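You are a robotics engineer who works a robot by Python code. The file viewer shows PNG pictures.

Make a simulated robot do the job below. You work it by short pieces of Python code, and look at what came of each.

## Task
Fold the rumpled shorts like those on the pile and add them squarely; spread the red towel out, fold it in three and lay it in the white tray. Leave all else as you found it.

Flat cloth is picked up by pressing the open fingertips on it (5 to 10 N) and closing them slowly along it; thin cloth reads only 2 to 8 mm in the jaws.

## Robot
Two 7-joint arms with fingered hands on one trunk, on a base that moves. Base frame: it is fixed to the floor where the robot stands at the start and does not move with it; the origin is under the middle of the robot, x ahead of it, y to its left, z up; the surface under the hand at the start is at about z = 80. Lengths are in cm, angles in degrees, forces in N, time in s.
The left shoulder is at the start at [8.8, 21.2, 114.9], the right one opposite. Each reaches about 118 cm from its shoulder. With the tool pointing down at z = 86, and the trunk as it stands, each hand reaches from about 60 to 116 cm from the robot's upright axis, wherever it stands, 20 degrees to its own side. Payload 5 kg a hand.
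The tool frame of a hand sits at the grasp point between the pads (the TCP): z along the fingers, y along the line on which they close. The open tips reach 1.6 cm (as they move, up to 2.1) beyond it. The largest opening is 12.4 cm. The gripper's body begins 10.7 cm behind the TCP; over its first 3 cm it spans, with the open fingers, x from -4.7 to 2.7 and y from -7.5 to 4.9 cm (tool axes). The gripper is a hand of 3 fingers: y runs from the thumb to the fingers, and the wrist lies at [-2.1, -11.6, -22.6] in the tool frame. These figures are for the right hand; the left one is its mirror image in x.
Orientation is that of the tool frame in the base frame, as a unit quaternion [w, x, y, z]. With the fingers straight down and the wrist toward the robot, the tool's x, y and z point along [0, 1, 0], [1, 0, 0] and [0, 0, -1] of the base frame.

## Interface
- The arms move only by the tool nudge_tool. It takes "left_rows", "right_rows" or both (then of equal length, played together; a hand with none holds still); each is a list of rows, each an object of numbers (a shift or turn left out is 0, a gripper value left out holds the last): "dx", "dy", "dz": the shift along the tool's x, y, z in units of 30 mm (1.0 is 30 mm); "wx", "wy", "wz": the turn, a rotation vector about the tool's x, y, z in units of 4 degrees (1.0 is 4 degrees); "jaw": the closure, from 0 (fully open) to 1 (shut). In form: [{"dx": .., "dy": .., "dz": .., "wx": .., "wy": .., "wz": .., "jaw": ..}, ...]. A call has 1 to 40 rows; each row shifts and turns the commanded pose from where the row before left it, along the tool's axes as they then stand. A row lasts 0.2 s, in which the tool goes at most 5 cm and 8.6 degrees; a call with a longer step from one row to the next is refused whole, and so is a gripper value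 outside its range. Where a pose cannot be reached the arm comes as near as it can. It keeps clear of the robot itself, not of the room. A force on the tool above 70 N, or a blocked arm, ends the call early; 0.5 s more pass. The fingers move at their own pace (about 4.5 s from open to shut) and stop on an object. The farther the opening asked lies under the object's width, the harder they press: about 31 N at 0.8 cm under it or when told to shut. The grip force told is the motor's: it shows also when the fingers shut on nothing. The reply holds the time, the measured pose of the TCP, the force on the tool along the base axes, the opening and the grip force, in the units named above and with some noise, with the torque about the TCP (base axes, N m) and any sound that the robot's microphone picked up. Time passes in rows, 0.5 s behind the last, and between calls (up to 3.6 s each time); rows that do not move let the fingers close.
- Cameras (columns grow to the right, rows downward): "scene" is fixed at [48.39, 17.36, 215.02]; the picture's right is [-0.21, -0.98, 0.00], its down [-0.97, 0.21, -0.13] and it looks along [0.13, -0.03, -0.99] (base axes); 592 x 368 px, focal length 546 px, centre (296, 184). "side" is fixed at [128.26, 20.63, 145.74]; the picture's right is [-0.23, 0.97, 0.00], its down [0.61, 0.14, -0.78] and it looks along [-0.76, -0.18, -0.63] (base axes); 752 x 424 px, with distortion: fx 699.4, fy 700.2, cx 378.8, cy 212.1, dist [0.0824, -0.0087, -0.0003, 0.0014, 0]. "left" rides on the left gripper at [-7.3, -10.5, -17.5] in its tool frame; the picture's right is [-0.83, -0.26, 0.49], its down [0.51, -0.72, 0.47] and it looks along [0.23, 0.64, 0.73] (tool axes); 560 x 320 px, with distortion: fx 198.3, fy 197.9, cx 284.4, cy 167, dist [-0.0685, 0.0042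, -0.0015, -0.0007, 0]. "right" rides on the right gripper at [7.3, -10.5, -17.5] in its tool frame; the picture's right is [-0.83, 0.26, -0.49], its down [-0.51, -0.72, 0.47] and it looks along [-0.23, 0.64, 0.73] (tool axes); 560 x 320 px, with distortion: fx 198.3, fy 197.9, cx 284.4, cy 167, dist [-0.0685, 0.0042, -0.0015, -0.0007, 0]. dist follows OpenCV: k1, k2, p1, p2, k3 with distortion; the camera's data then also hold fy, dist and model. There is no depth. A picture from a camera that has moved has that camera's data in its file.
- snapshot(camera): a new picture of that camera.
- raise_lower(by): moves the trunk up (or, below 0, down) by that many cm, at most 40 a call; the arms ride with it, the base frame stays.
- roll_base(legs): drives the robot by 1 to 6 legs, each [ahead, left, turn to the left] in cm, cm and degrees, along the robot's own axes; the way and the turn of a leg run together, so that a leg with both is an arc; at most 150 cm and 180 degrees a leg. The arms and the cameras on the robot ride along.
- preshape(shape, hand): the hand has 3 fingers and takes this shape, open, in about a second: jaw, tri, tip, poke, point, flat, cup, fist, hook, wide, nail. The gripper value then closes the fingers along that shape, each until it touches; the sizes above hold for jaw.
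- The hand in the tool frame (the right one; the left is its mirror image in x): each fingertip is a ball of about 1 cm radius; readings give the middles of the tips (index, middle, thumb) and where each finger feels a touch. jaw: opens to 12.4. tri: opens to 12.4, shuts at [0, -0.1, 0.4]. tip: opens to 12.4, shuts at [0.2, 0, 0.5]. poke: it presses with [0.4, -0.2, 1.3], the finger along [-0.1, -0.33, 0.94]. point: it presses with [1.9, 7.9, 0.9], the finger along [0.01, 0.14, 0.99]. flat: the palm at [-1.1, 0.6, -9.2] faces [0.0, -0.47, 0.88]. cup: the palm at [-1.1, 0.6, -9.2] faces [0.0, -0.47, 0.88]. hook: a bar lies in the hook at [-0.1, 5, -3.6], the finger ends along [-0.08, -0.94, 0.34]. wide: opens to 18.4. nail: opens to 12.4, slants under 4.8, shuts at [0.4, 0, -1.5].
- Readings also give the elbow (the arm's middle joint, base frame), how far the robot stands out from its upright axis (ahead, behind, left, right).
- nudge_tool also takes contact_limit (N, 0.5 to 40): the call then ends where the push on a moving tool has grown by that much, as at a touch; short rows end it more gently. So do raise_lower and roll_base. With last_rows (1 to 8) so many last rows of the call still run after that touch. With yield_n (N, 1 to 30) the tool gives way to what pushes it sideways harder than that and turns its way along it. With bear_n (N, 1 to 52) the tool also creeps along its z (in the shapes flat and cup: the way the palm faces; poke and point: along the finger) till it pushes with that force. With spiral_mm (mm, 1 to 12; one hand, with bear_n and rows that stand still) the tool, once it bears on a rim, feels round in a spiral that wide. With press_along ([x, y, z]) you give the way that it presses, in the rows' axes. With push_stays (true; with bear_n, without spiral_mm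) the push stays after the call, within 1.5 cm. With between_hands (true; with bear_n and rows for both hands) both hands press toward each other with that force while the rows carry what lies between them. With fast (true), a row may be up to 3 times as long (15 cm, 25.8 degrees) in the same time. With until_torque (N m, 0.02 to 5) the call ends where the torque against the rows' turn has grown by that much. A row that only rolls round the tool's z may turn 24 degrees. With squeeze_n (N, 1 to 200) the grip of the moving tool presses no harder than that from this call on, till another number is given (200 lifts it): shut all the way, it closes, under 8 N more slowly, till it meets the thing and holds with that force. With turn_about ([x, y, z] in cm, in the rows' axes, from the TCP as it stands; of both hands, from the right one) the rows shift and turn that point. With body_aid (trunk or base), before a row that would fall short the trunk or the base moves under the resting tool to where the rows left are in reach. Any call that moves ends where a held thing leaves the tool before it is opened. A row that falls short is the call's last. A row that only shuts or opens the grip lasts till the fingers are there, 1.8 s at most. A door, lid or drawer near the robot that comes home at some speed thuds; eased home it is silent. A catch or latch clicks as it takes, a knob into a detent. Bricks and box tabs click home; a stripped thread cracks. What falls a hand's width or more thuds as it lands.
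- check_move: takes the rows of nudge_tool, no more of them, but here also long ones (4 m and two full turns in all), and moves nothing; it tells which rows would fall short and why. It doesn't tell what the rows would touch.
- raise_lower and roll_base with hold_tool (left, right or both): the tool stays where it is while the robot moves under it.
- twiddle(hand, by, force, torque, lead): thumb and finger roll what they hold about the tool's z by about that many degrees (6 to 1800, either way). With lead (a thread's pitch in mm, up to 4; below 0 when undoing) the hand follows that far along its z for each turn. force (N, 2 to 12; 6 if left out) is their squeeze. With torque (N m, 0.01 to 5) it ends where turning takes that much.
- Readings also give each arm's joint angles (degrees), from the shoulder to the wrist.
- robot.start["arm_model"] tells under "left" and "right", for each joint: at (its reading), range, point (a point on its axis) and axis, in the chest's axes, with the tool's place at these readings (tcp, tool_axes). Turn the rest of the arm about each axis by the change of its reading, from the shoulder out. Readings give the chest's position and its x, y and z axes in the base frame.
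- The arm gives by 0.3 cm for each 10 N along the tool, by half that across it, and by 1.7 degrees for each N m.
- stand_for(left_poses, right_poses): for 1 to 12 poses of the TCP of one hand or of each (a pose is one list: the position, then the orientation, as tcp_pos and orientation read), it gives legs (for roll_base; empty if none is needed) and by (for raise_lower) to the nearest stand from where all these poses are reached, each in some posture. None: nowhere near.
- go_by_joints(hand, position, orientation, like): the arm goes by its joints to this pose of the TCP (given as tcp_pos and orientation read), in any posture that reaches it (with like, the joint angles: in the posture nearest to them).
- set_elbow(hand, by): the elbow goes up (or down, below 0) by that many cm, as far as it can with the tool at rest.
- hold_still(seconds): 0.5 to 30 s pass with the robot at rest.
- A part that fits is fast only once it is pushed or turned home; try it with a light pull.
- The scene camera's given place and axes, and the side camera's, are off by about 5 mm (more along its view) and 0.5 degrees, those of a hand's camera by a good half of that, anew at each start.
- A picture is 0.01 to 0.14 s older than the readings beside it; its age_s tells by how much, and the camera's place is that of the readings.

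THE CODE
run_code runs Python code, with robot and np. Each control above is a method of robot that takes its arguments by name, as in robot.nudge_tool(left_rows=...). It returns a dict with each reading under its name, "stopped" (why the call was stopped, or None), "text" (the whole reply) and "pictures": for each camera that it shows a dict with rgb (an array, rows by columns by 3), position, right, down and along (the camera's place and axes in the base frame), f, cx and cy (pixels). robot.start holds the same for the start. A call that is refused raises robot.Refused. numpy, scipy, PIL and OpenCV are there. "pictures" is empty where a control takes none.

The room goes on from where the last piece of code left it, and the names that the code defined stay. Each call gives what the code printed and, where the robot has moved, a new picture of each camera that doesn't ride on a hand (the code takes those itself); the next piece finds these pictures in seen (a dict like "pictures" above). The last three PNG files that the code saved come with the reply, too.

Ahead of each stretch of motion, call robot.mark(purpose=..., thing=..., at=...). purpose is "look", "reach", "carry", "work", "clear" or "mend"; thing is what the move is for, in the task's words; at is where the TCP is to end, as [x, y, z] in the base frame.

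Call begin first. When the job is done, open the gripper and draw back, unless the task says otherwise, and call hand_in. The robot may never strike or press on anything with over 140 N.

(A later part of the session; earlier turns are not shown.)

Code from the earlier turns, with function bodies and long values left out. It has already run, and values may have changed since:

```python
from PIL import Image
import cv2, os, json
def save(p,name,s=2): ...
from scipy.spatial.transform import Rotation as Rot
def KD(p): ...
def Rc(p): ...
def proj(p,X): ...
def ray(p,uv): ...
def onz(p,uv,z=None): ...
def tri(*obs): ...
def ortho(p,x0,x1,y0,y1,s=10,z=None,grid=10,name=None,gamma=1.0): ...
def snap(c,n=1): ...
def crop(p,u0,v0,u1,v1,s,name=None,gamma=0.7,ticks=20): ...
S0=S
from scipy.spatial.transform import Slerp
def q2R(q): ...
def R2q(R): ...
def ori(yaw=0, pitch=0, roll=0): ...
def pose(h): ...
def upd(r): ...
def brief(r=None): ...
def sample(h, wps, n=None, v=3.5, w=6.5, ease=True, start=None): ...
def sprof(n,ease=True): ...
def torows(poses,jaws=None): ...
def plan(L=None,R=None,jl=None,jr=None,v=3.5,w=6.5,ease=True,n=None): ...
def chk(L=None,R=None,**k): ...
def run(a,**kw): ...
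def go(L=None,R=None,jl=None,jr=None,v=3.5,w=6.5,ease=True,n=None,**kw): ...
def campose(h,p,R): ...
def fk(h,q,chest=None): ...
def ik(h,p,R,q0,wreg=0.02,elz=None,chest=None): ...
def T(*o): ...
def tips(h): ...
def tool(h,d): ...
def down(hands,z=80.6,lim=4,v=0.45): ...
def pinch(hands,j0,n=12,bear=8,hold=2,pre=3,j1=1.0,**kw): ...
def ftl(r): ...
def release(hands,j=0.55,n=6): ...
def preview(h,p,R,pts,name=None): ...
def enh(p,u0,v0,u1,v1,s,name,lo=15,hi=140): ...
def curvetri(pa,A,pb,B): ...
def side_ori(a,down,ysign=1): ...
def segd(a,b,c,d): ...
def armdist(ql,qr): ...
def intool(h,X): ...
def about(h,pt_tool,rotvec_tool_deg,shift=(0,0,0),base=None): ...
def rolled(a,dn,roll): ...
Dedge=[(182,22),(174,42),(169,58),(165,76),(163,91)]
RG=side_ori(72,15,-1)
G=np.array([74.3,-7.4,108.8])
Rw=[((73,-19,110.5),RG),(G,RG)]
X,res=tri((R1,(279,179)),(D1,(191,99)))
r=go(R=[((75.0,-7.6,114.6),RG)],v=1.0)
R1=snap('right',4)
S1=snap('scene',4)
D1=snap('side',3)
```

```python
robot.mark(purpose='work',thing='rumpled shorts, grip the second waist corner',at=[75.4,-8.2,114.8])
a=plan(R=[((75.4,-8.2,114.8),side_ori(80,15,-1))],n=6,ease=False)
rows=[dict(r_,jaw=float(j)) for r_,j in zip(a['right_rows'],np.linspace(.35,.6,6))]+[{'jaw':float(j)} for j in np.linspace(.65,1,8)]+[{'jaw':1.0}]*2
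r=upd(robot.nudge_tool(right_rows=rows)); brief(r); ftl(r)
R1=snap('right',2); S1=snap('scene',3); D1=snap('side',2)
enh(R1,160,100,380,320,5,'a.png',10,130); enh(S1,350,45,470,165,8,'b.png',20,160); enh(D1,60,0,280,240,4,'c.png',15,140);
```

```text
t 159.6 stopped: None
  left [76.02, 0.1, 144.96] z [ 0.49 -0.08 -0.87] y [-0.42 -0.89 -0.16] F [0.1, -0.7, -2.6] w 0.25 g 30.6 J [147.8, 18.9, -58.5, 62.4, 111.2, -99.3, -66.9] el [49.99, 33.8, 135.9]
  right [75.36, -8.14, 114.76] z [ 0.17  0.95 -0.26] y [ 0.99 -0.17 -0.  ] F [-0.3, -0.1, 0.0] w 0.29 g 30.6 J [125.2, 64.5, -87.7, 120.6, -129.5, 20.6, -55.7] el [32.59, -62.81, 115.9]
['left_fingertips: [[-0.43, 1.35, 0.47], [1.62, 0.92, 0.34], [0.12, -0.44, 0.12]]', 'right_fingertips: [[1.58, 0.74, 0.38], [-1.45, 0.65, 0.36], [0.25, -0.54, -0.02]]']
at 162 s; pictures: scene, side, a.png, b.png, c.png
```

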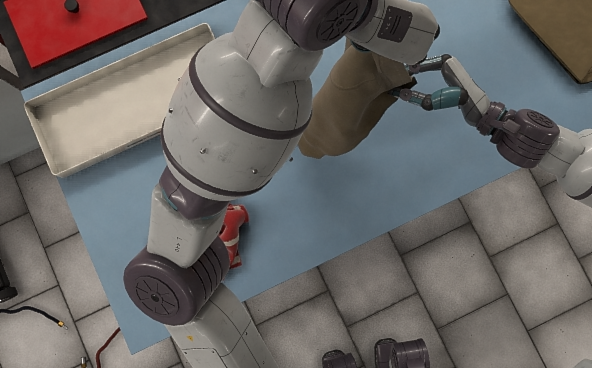

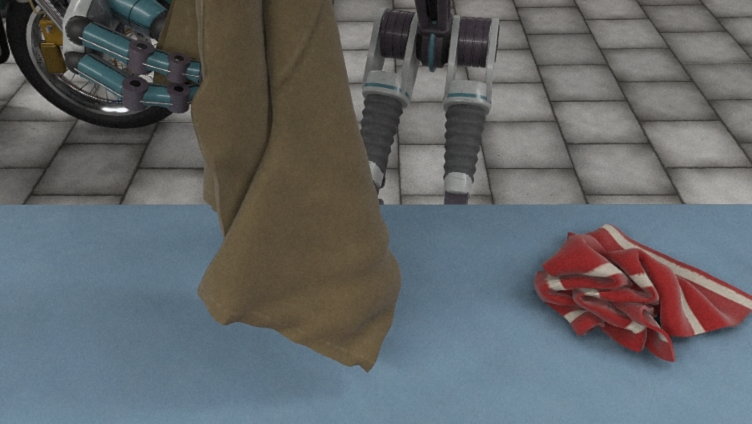

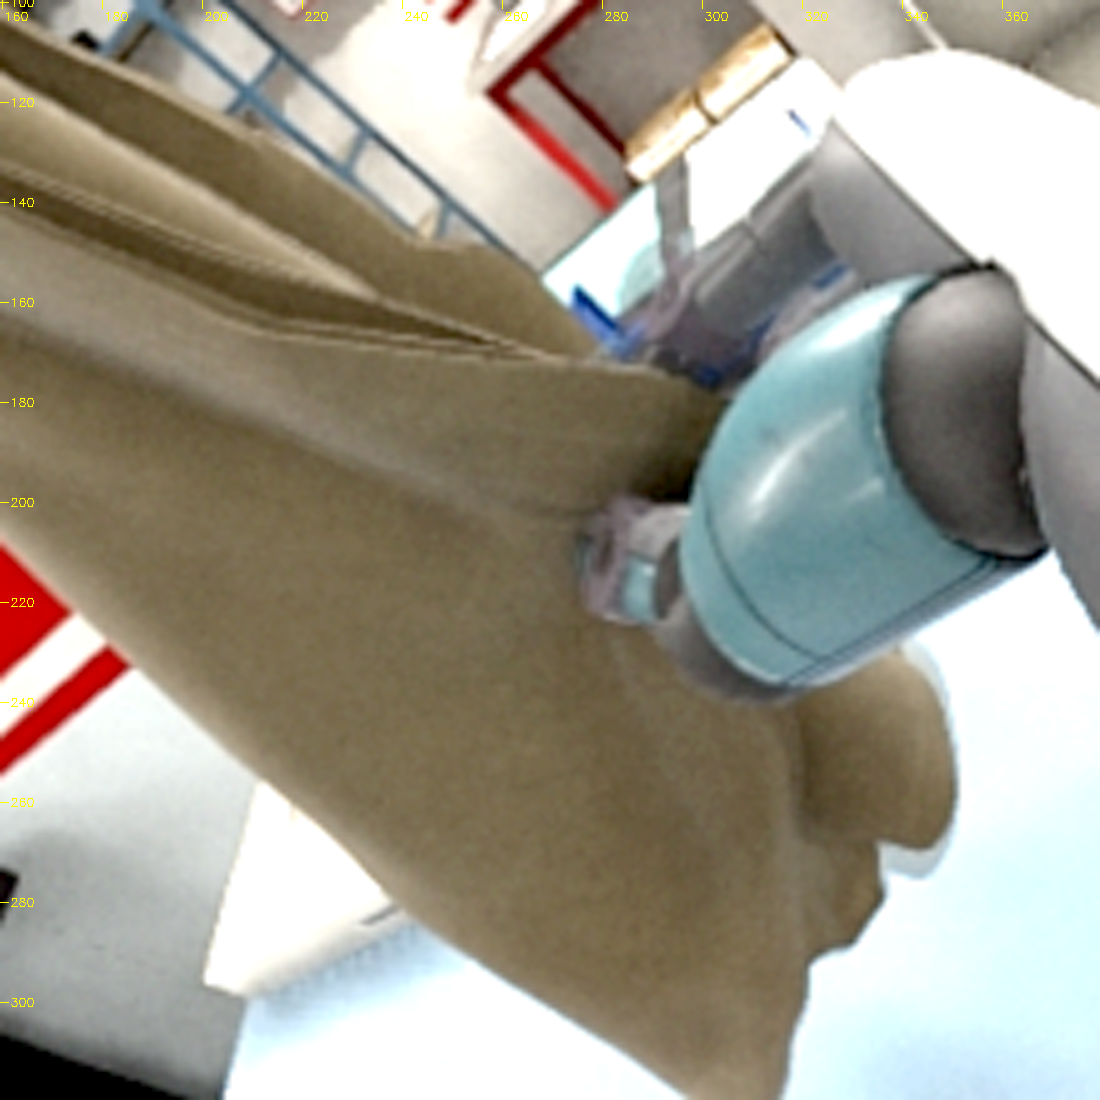

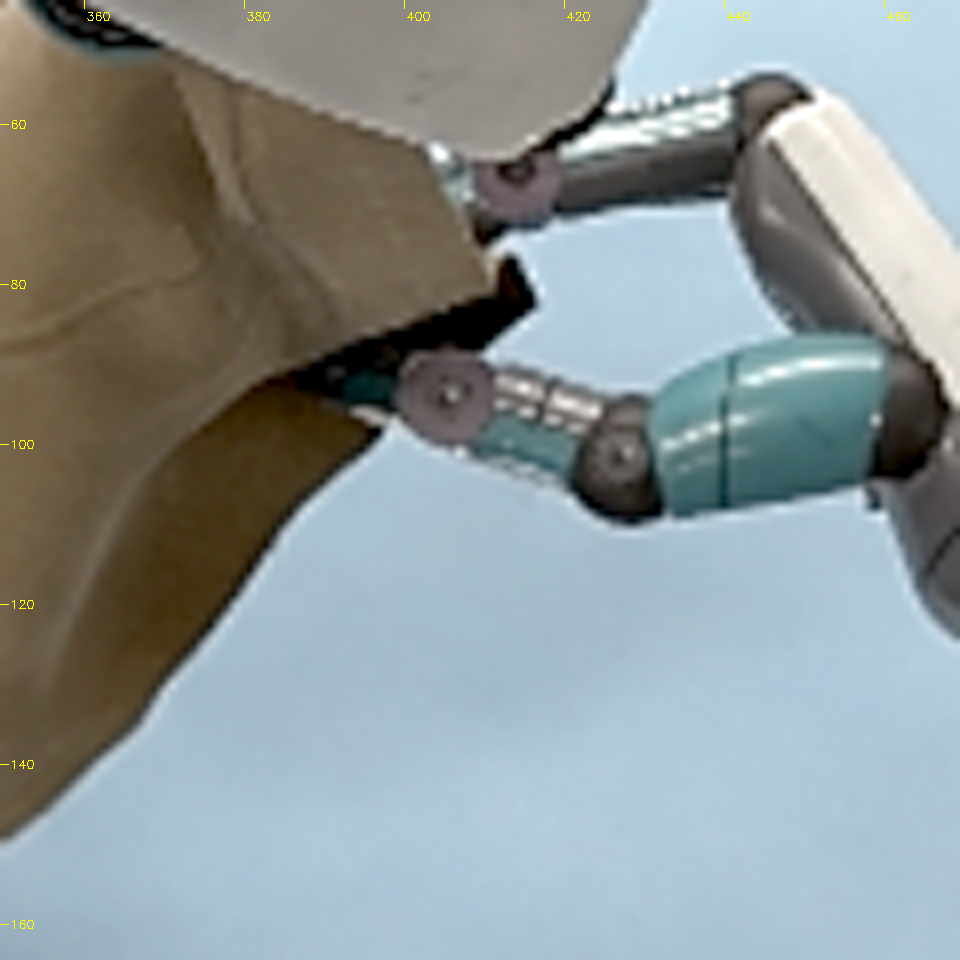

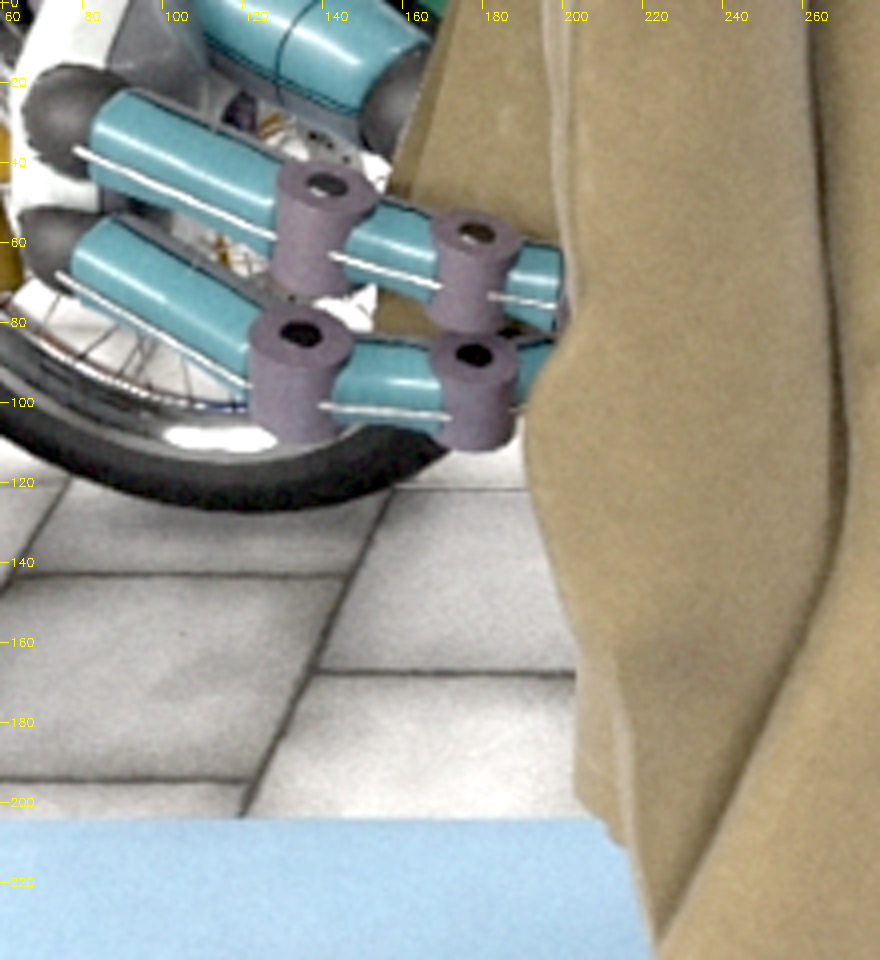

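```python
def rows_from(fl,fr,n,jl=None,jr=None,ease=True):
    s=sprof(n,ease); out={}
    for h,f,j in (('left',fl,jl),('right',fr,jr)):
        if f is None: continue
        ps=[f(x) for x in s]; ps[0]=pose(h)
        out[h+'_rows']=torows(ps,None if j is None else [j(x) if callable(j) else j for x in s[1:]])
    mx=max(np.linalg.norm([r['dx'],r['dy'],r['dz']])*3 for x in out.values() for r in x); mw=max(np.linalg.norm([r['wx'],r['wy'],r['wz']])*4 for x in out.values() for r in x)
    print('max step',round(mx,2),'max turn',round(mw,2)); return out
def slerpR(R0,R1):
    f=Slerp([0,1],Rot.from_matrix([R0,R1])); return lambda s:f(np.clip(s,0,1)).as_matrix()
pl,Rl=pose('left'); pr,Rr=pose('right'); m0=(pl+pr)/2; h0=np.linalg.norm(pl-pr)/2; u0=(pl-pr)/2/h0
m1=np.array([98,-11,132.]); u1=np.array([0,1.,0])
def uu(s):
    v=(1-s)*u0+s*u1; return v/np.linalg.norm(v)
hh=lambda s:h0+(15.8-h0)*s-1.5*np.sin(np.pi*s)
mm=lambda s:m0+(m1-m0)*np.array([s**1.5,s,s])+np.array([0,0,3*np.sin(np.pi*s)])
sl=slerpR(Rl,ori(0,25)); sr=slerpR(Rr,ori(0,25))
a=rows_from(lambda s:(mm(s)+hh(s)*uu(s),sl(s)),lambda s:(mm(s)-hh(s)*uu(s),sr(s)),24)
r=robot.check_move(**a); print(r['text'])
if 'every row' in r['text']:
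    robot.mark(purpose='work',thing='rumpled shorts, open them out by the waist',at=[98,-26.8,132])
    r=run(a); brief(r); ftl(r)
    L1=snap('left',1); R1=snap('right',1); save(L1,'a.png',2); save(R1,'b.png',2)
```

```text
max step 1.76 max turn 5.21
every row is in reach
left fingertips at the last pose, as now bent (base frame): [[99.4, 4.3, 132.1], [98.9, 6.3, 132.1], [97.7, 4.8, 131.7]]
right fingertips at the last pose, as now bent (base frame): [[99.1, -26.1, 131.9], [98.9, -28.5, 131.9], [97.7, -27.1, 131.7]]
t 167.5 stopped: None
  left [97.99, 4.71, 132.01] z [ 0.42 -0.01 -0.91] y [ 0.91 -0.    0.42] F [0.1, -1.0, -0.7] w 0.23 g 30.7 J [141.0, 24.2, -77.7, 74.1, 53.4, -72.5, 51.0] el [51.4, 37.6, 129.6]
  right [98.0, -26.93, 131.98] z [ 0.42  0.   -0.91] y [0.91 0.   0.42] F [-0.1, 1.2, -1.7] w 0.04 g 31.3 J [153.8, 41.9, -99.3, 75.8, -107.6, 56.0, -138.6] el [41.71, -50.51, 133.8]
['left_fingertips: [[-0.43, 1.35, 0.47], [1.62, 0.92, 0.34], [0.12, -0.56, 0.15]]', 'right_fingertips: [[0.98, 1.02, 0.52], [-1.46, 0.85, 0.43], [-0.11, -0.37, 0.06]]']
at 169 s; pictures: scene, side, a.png, b.png
```

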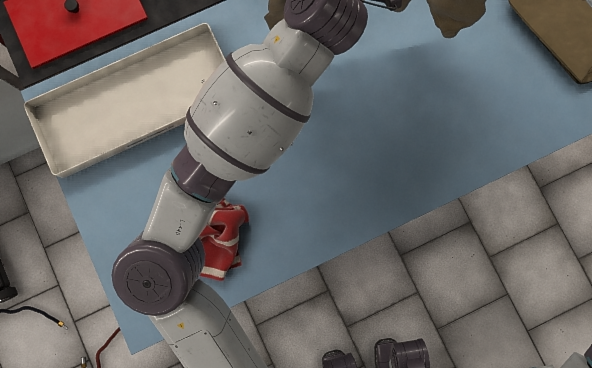

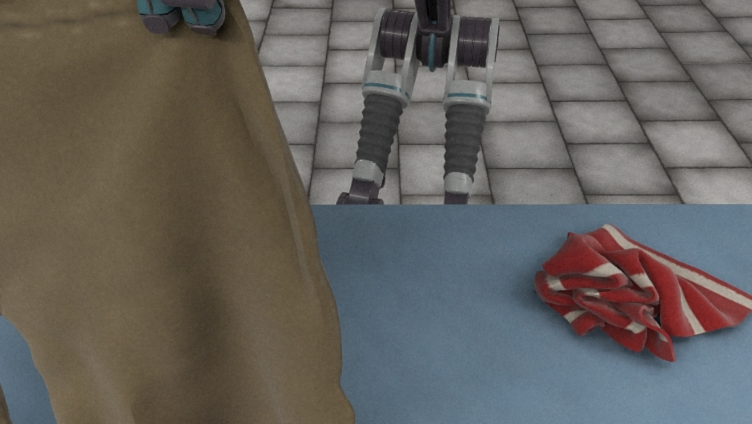

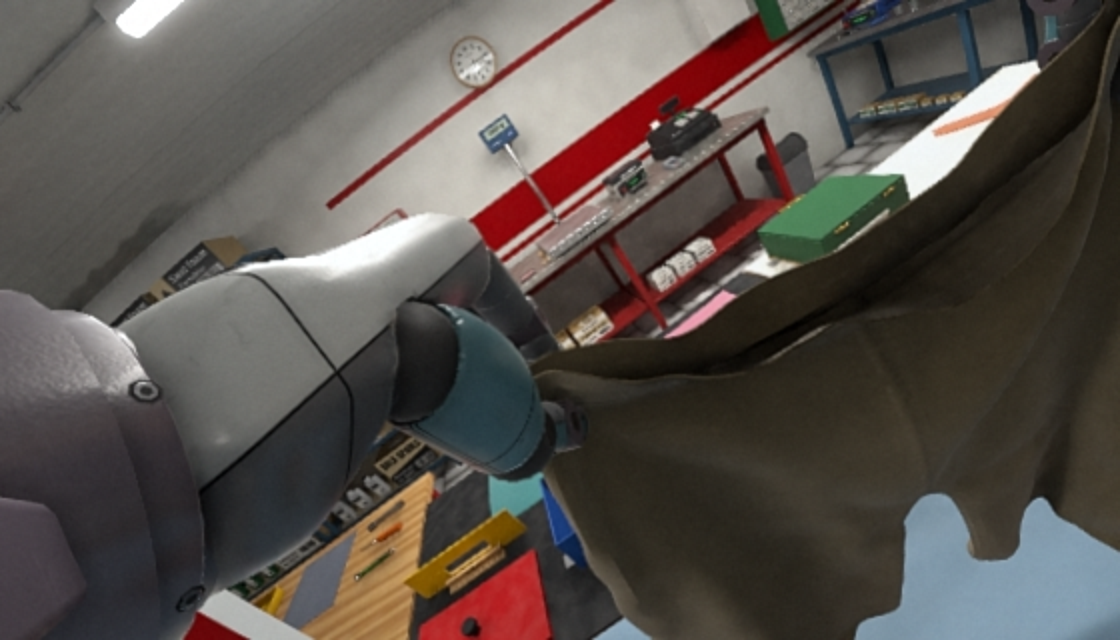

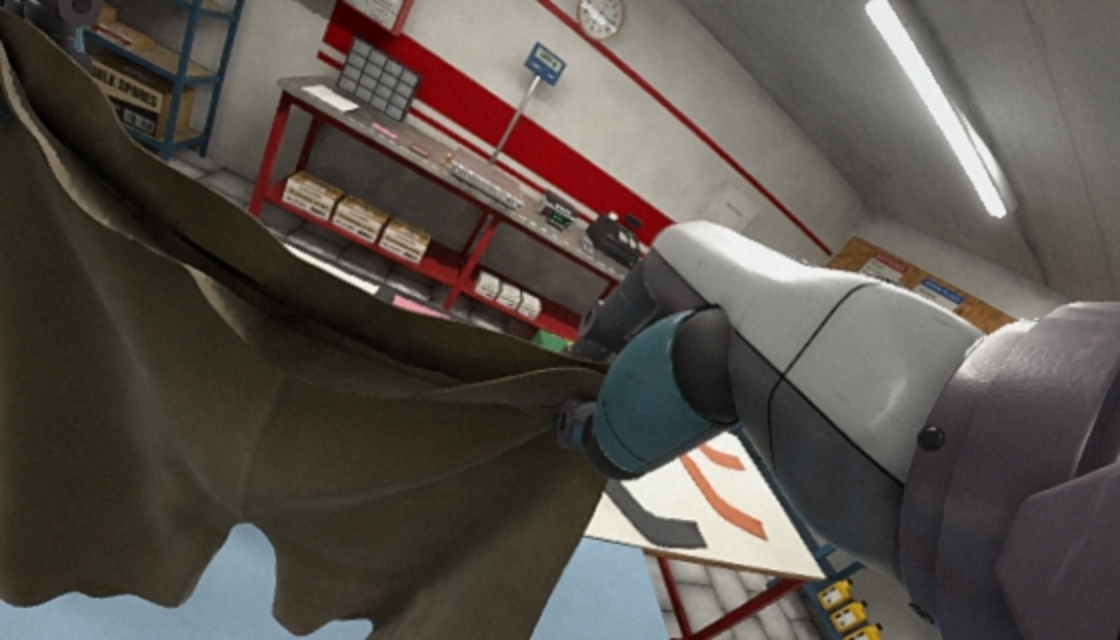

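```python
robot.mark(purpose='work',thing='rumpled shorts, lay them flat',at=[104,-27.7,128])
r=go([((104,5.7,128),ori(0,30))],[((104,-27.7,128),ori(0,30))],v=1.2); ftl(r)
L1=snap('left',3); R1=snap('right',3); S1=snap('scene',3); enh(L1,250,0,560,320,4,'a.png',5,110); enh(R1,0,0,330,320,4,'b.png',5,110)
```

```text
t 171.1 stopped: None
  left [103.94, 5.43, 127.96] z [ 0.5   0.01 -0.87] y [ 0.87 -0.    0.5 ] F [0.4, -7.4, -1.1] w 0.2 g 30.5 J [137.5, 22.7, -79.9, 69.2, 46.8, -64.0, 52.3] el [52.61, 36.38, 126.9]
  right [104.11, -27.45, 127.99] z [ 0.5  -0.   -0.86] y [ 0.86 -0.01  0.5 ] F [0.0, 7.4, -1.4] w 0.02 g 30.6 J [148.5, 39.6, -99.8, 71.0, -115.0, 47.1, -135.5] el [44.3, -49.01, 131.09]
['left_fingertips: [[-0.43, 1.35, 0.47], [1.52, 0.86, 0.4], [0.11, -0.37, 0.04]]', 'right_fingertips: [[0.98, 0.97, 0.5], [-1.46, 0.85, 0.43], [-0.11, -0.37, 0.06]]']
at 174 s; pictures: scene, side, a.png, b.png
```

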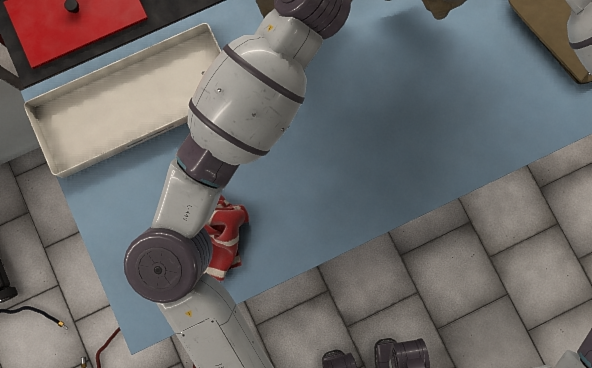

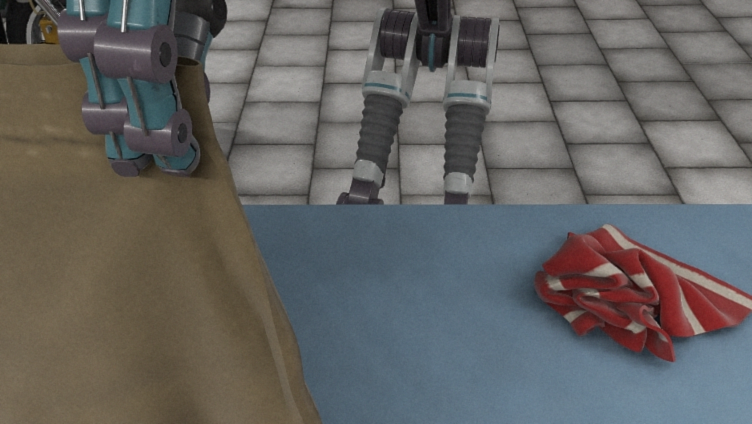

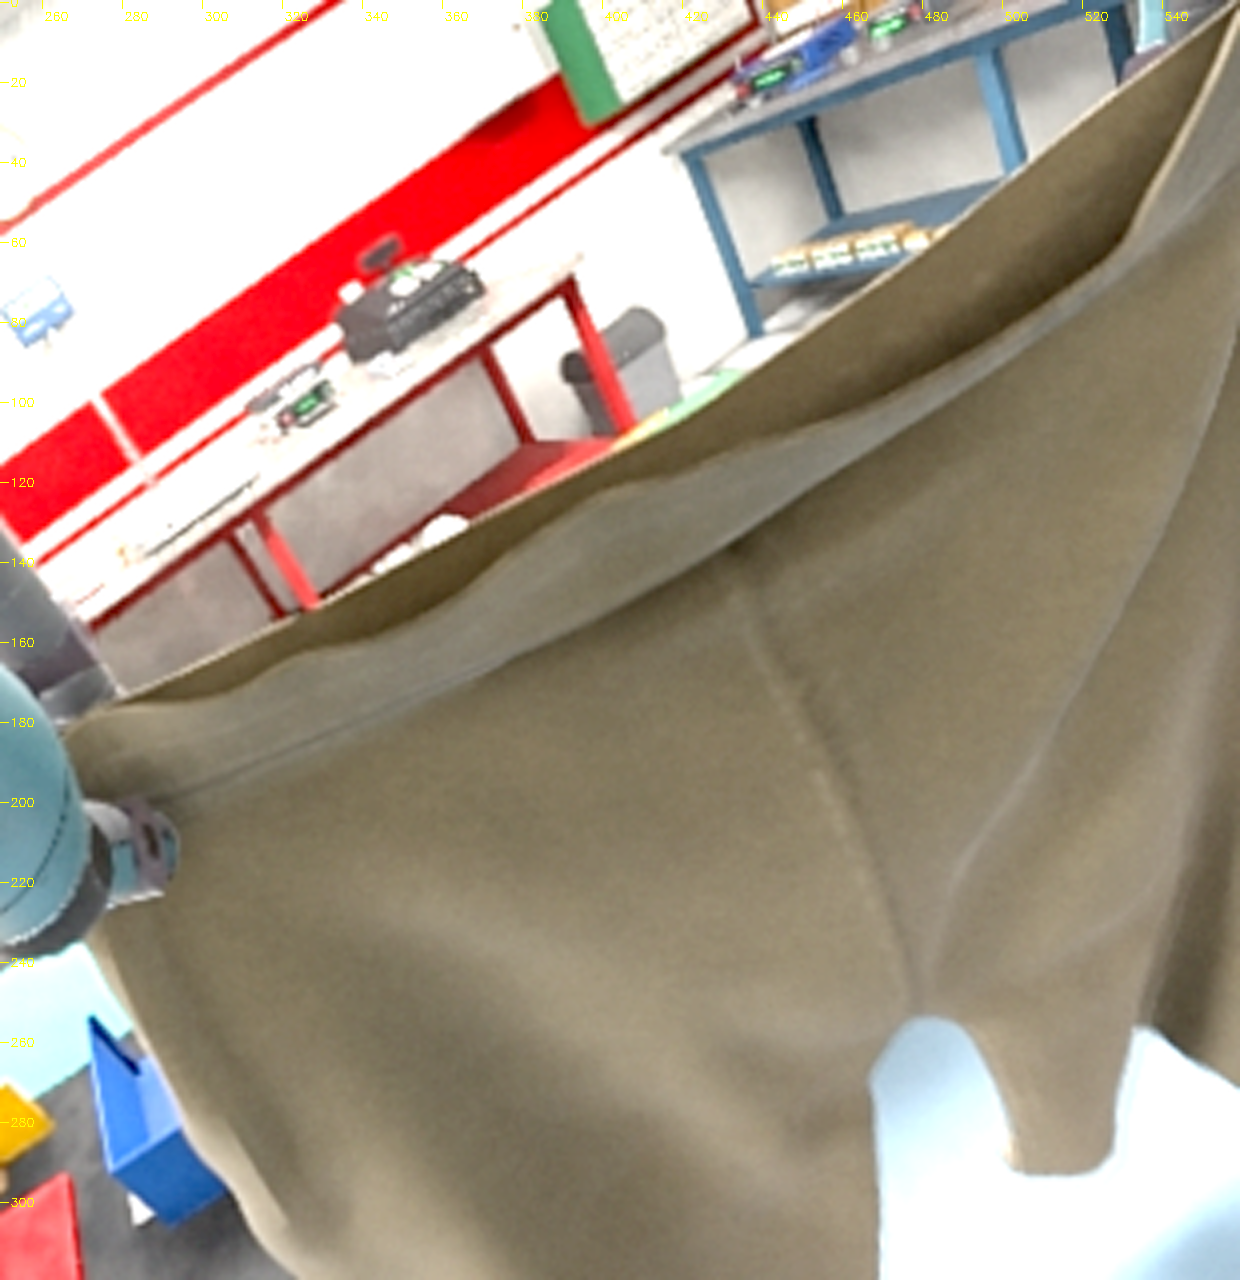

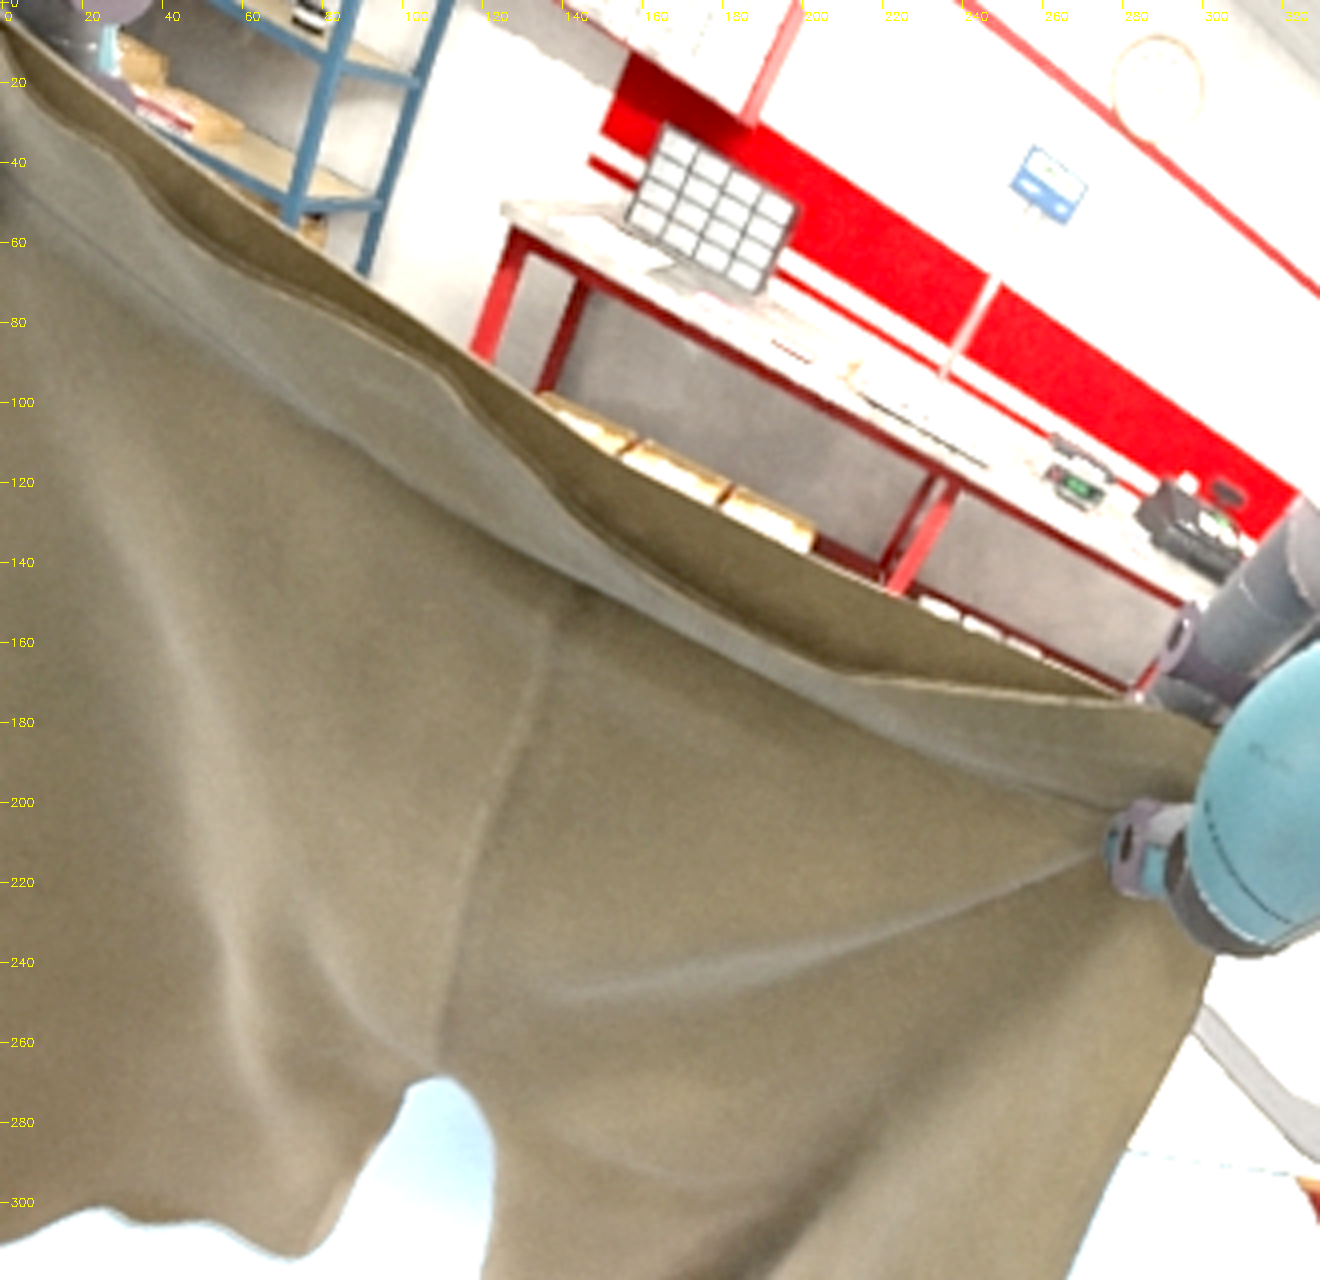

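```python
print('crotch',T((L1,(483,254)),(R1,(108,268))))
pts=[(106.5,125.5),(101,120.5),(90,111),(73,93.5),(65,86),(61,83.2)]
Lw=[((x,5.05,z),ori(0,30)) for x,z in pts]; Rw=[((x,-27.05,z),ori(0,30)) for x,z in pts]
r=chk(Lw,Rw,v=2.6)
if 'every row' in r['text']:
    robot.mark(purpose='work',thing='rumpled shorts, lay them flat',at=[61,-27,83.2])
    r=go(Lw,Rw,v=2.6); ftl(r)
    L1=snap('left',2); R1=snap('right',2); S1=snap('scene',4); ortho(S1,45,115,-55,30,13,grid=10,name='c.png',gamma=.65); save(L1,'a.png',2); save(R1,'b.png',2)
```

```text
crotch (array([104.6, -12.7, 105.5]), array([0.01, 0.01]))
right hand would fall short: row 22, 23, 24, 25, 26 (row 22: joint 5 at its end (1 is at the shoulder); short by 2.4 cm and 0.0 degrees; another posture of the arm reaches the last pose; with body_aid the robot looks for a place from which the rows are in reach)
left fingertips at the last pose, as now bent (base frame): [[62.4, 4.8, 83.4], [62.0, 6.7, 83.3], [60.8, 5.3, 82.9]]
right fingertips at the last pose, as now bent (base frame): [[62.1, -26.5, 83.2], [61.8, -29.0, 83.2], [60.6, -27.6, 82.9]]
at 174 s; pictures: scene, side
```

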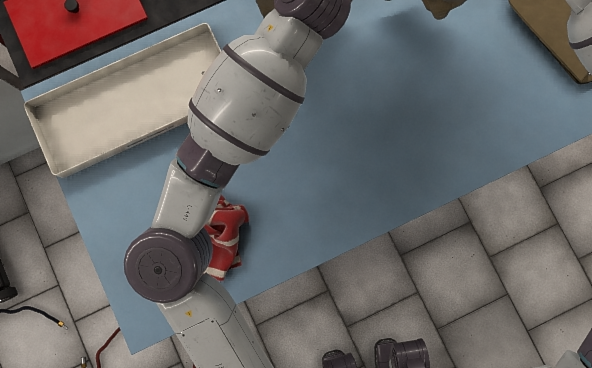

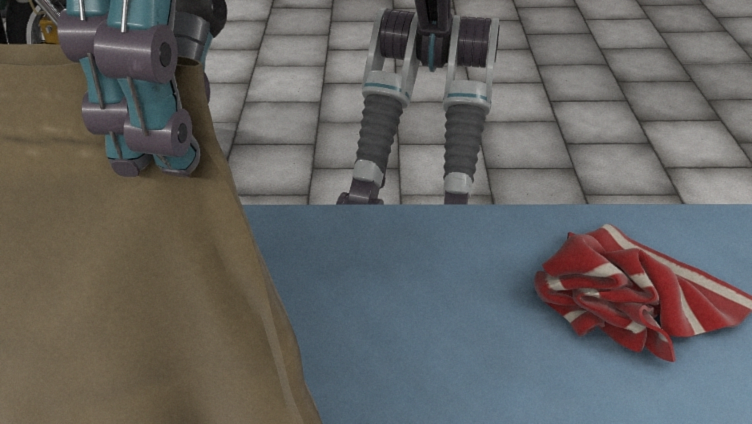

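```python
import inspect
print(pose('left'),pose('right'))
s=snap('scene',3); d=snap('side',3)
save(s,'a.png',2); save(d,'b.png',2)
```

```text
(array([103.94,   5.43, 127.96]), array([[-2.82130440e-03,  8.67582583e-01,  4.97285132e-01],
       [ 9.99983010e-01, -8.89465431e-05,  5.82849707e-03],
       [ 5.10093434e-03,  4.97293127e-01, -8.67567592e-01]])) (array([104.11, -27.45, 127.99]), array([[ 0.00546019,  0.86465447,  0.50233737],
       [ 0.99998401, -0.00546019, -0.00147097],
       [ 0.00147097,  0.50233737, -0.86467046]]))
at 174 s; pictures: a.png, b.png
```

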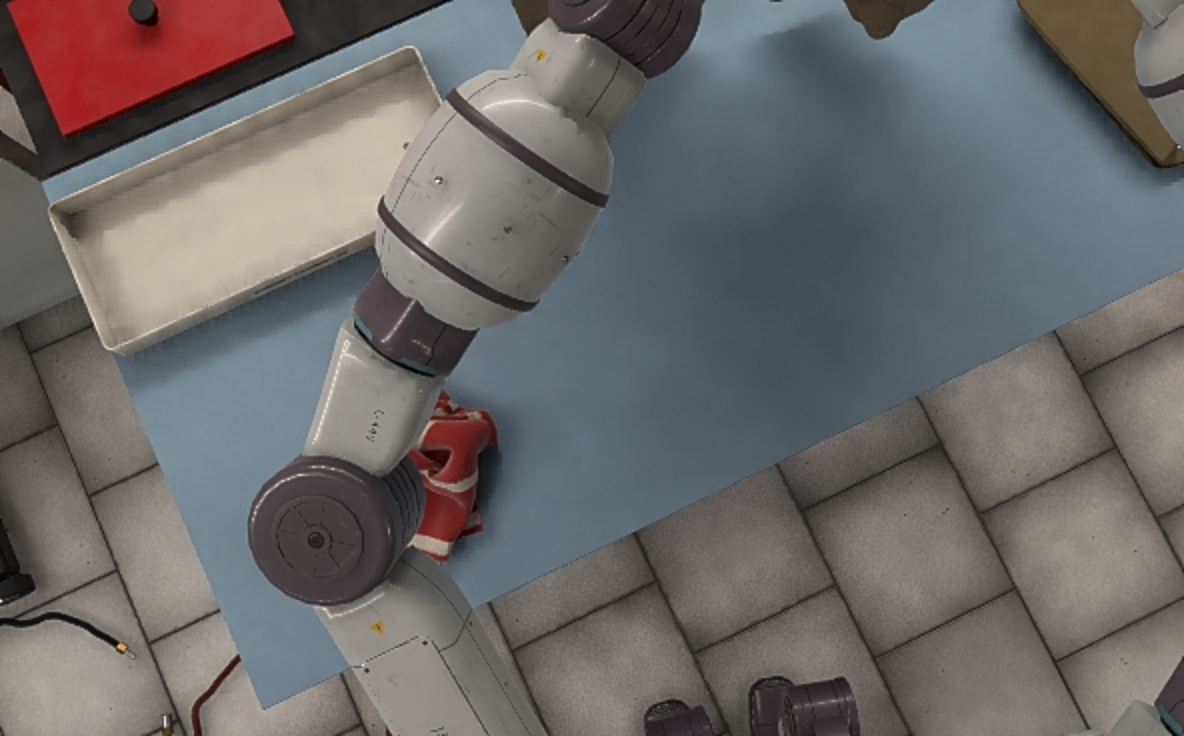

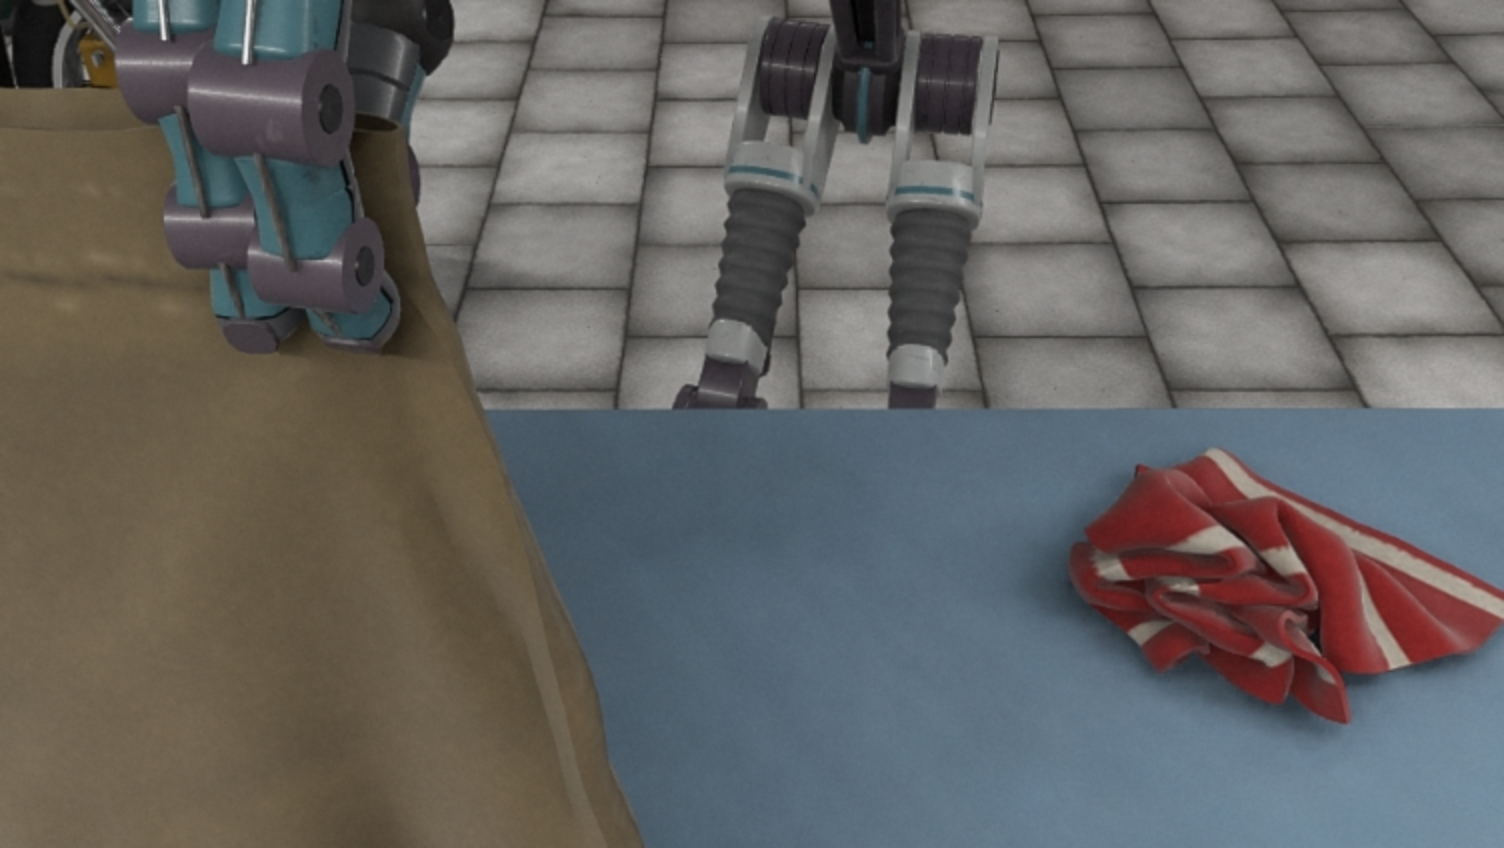

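```python
pts=[(106.5,125.5),(101,120.5),(90,111),(73,93.5),(65,86),(61,83.2)]
def mk(pe,rl=0,rr=0,yl=0,yr=0):
    fr=[0,0.1,0.3,0.7,0.9,1]
    L=[((x,5.05,z),ori(yl*f,30+(pe-30)*f,rl*f)) for (x,z),f in zip(pts,fr)]
    R=[((x,-27.05,z),ori(yr*f,30+(pe-30)*f,rr*f)) for (x,z),f in zip(pts,fr)]
    return L,R
for pe,rr,yr in [(30,0,0),(20,0,0),(12,0,0),(30,10,0),(30,20,0),(30,-10,0),(45,0,0),(45,15,0),(30,0,12)]:
    L,R=mk(pe,0,rr,0,yr)
    a=plan(L,R,v=2.6); r=robot.check_move(**a)
    print(pe,rr,yr,len(a['left_rows']),r['text'][:420].replace('\n',' | '))
    print()
save(S0,'a.png',2)
```

```text
30 0 0 27 right hand would fall short: row 22, 23, 24, 25, 26 (row 22: joint 5 at its end (1 is at the shoulder); short by 2.4 cm and 0.0 degrees; another posture of the arm reaches the last pose; with body_aid the robot looks for a place from which the rows are in reach) | left fingertips at the last pose, as now bent (base frame): [[62.4, 4.8, 83.4], [62.0, 6.7, 83.3], [60.8, 5.3, 82.9]] | right fingertips at the last pose, as n

20 0 0 27 every row is in reach | left fingertips at the last pose, as now bent (base frame): [[62.4, 4.8, 83.2], [62.0, 6.7, 83.1], [60.7, 5.3, 83.0]] | right fingertips at the last pose, as now bent (base frame): [[62.0, -26.5, 83.0], [61.8, -29.0, 83.1], [60.6, -27.6, 82.9]]

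12 0 0 27 every row is in reach | left fingertips at the last pose, as now bent (base frame): [[62.4, 4.8, 82.9], [62.0, 6.7, 82.9], [60.7, 5.3, 83.0]] | right fingertips at the last pose, as now bent (base frame): [[62.0, -26.5, 82.9], [61.8, -29.0, 82.9], [60.6, -27.6, 83.0]]

30 10 0 27 every row is in reach | left fingertips at the last pose, as now bent (base frame): [[62.4, 4.8, 83.4], [62.0, 6.7, 83.3], [60.8, 5.3, 82.9]] | right fingertips at the last pose, as now bent (base frame): [[62.1, -26.5, 83.4], [61.9, -29.0, 83.0], [60.7, -27.5, 82.9]]

30 20 0 27 every row is in reach | left fingertips at the last pose, as now bent (base frame): [[62.4, 4.8, 83.4], [62.0, 6.7, 83.3], [60.8, 5.3, 82.9]] | right fingertips at the last pose, as now bent (base frame): [[62.1, -26.6, 83.6], [61.8, -28.9, 82.7], [60.7, -27.5, 82.9]]

30 -10 0 27 right hand would fall short: row 20, 21, 22, 23, 24, 25, 26, 27 (row 20: joint 5 at its end (1 is at the shoulder); short by 1.4 cm and 0.0 degrees; another posture of the arm reaches the last pose; with body_aid the robot looks for a place from which the rows are in reach) | left fingertips at the last pose, as now bent (base frame): [[62.4, 4.8, 83.4], [62.0, 6.7, 83.3], [60.8, 5.3, 82.9]] | right fingertips at the las

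45 0 0 27 right hand would fall short: row 17, 18, 19, 20, 21, 22, 23, 24, 25, 26, 27 (row 17: joint 5 at its end (1 is at the shoulder); short by 2.0 cm and 1.0 degrees; another posture of the arm reaches the last pose; with body_aid the robot looks for a place from which the rows are in reach) | left fingertips at the last pose, as now bent (base frame): [[62.3, 4.8, 83.8], [62.0, 6.7, 83.5], [60.8, 5.3, 82.8]] | right fingertip

45 15 0 27 every row is in reach | left fingertips at the last pose, as now bent (base frame): [[62.3, 4.8, 83.8], [62.0, 6.7, 83.5], [60.8, 5.3, 82.8]] | right fingertips at the last pose, as now bent (base frame): [[62.0, -26.6, 83.8], [61.8, -29.0, 83.1], [60.7, -27.4, 82.8]]

30 0 12 27 every row is in reach | left fingertips at the last pose, as now bent (base frame): [[62.4, 4.8, 83.4], [62.0, 6.7, 83.3], [60.8, 5.3, 82.9]] | right fingertips at the last pose, as now bent (base frame): [[61.8, -26.3, 83.2], [62.1, -28.8, 83.2], [60.7, -27.6, 82.9]]
at 174 s; pictures: scene, side, a.png
```

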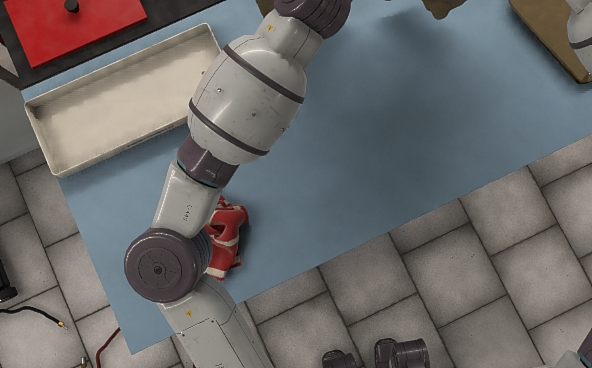

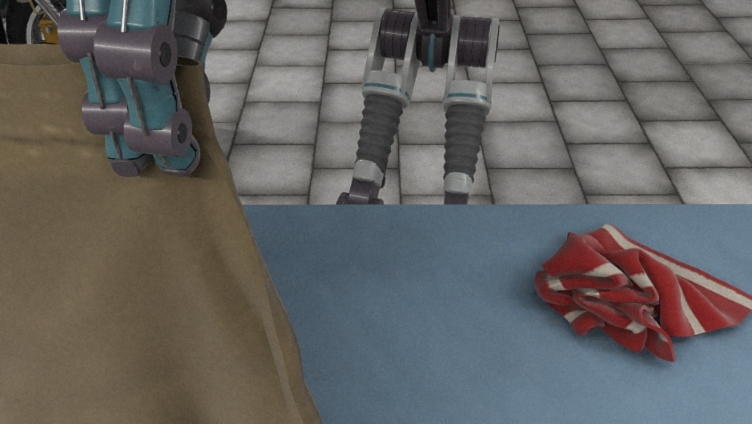

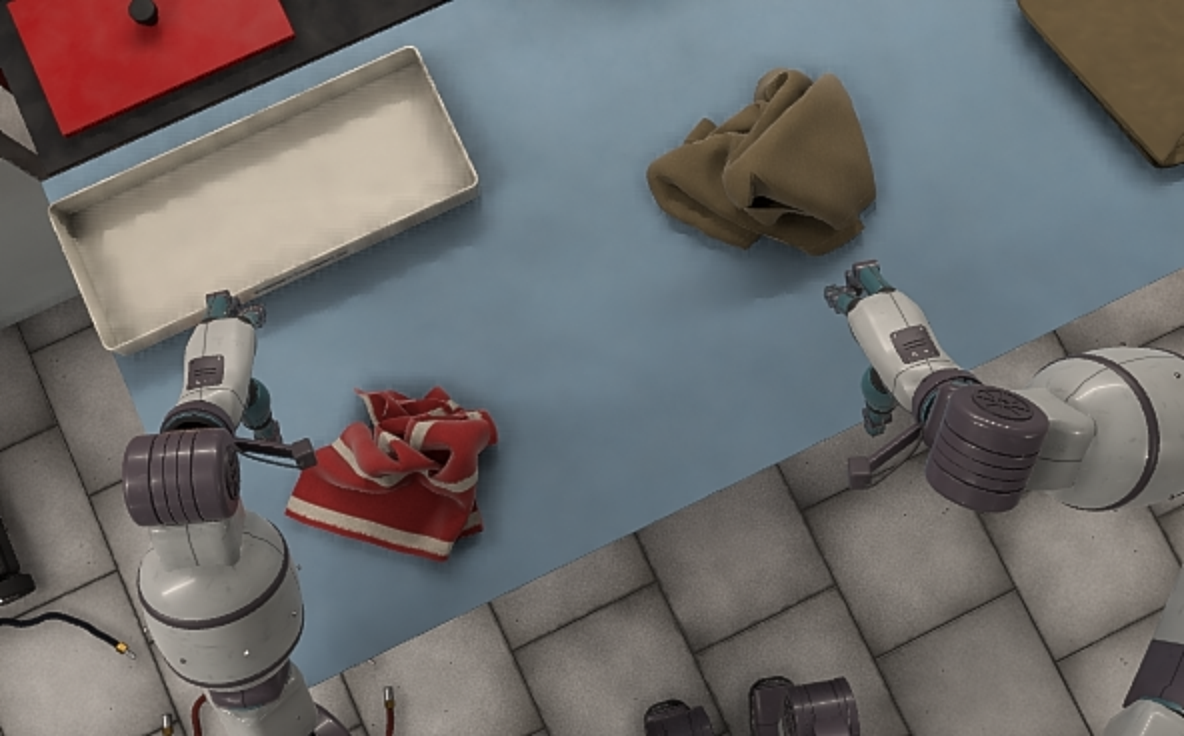

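```python
L,R=mk(28,0,9,0,0)
r=chk(L,R,v=2.6)
if 'every row' in r['text']:
    robot.mark(purpose='work',thing='shorts',at=[61,-11,83.2])
    r=go(L,R,v=2.6)
    s=snap('scene',3); d=snap('side',3)
    ortho(s,45,120,-55,30,10,name='a.png'); save(d,'b.png',2)
    l=snap('left',2); rr=snap('right',2)
    Image.fromarray(np.vstack([cv2.resize(l['rgb'],None,fx=2,fy=2,interpolation=cv2.INTER_CUBIC),cv2.resize(rr['rgb'],None,fx=2,fy=2,interpolation=cv2.INTER_CUBIC)])).save('c.png')
```

```text
every row is in reach
left fingertips at the last pose, as now bent (base frame): [[62.4, 4.8, 83.3], [62.0, 6.7, 83.2], [60.7, 5.3, 82.9]]
right fingertips at the last pose, as now bent (base frame): [[62.1, -26.5, 83.3], [61.8, -28.9, 82.9], [60.6, -27.5, 82.9]]
t 181.3 stopped: None
  left [60.94, 5.17, 83.22] z [ 0.47 -0.   -0.88] y [0.88 0.   0.47] F [0.6, -3.7, 0.2] w 0.2 g 31.0 J [104.7, 43.0, -100.9, 140.0, -0.9, -96.5, 98.0] el [44.0, 51.2, 102.51]
  right [60.93, -27.47, 83.16] z [ 0.48  0.13 -0.87] y [ 0.88 -0.07  0.47] F [-0.1, 3.2, -0.7] w 0.02 g 31.3 J [22.2, 35.0, 3.3, 141.1, -163.9, 61.3, -146.1] el [5.0, -48.81, 75.9]
at 182 s; pictures: scene, side, a.png, b.png, c.png
```

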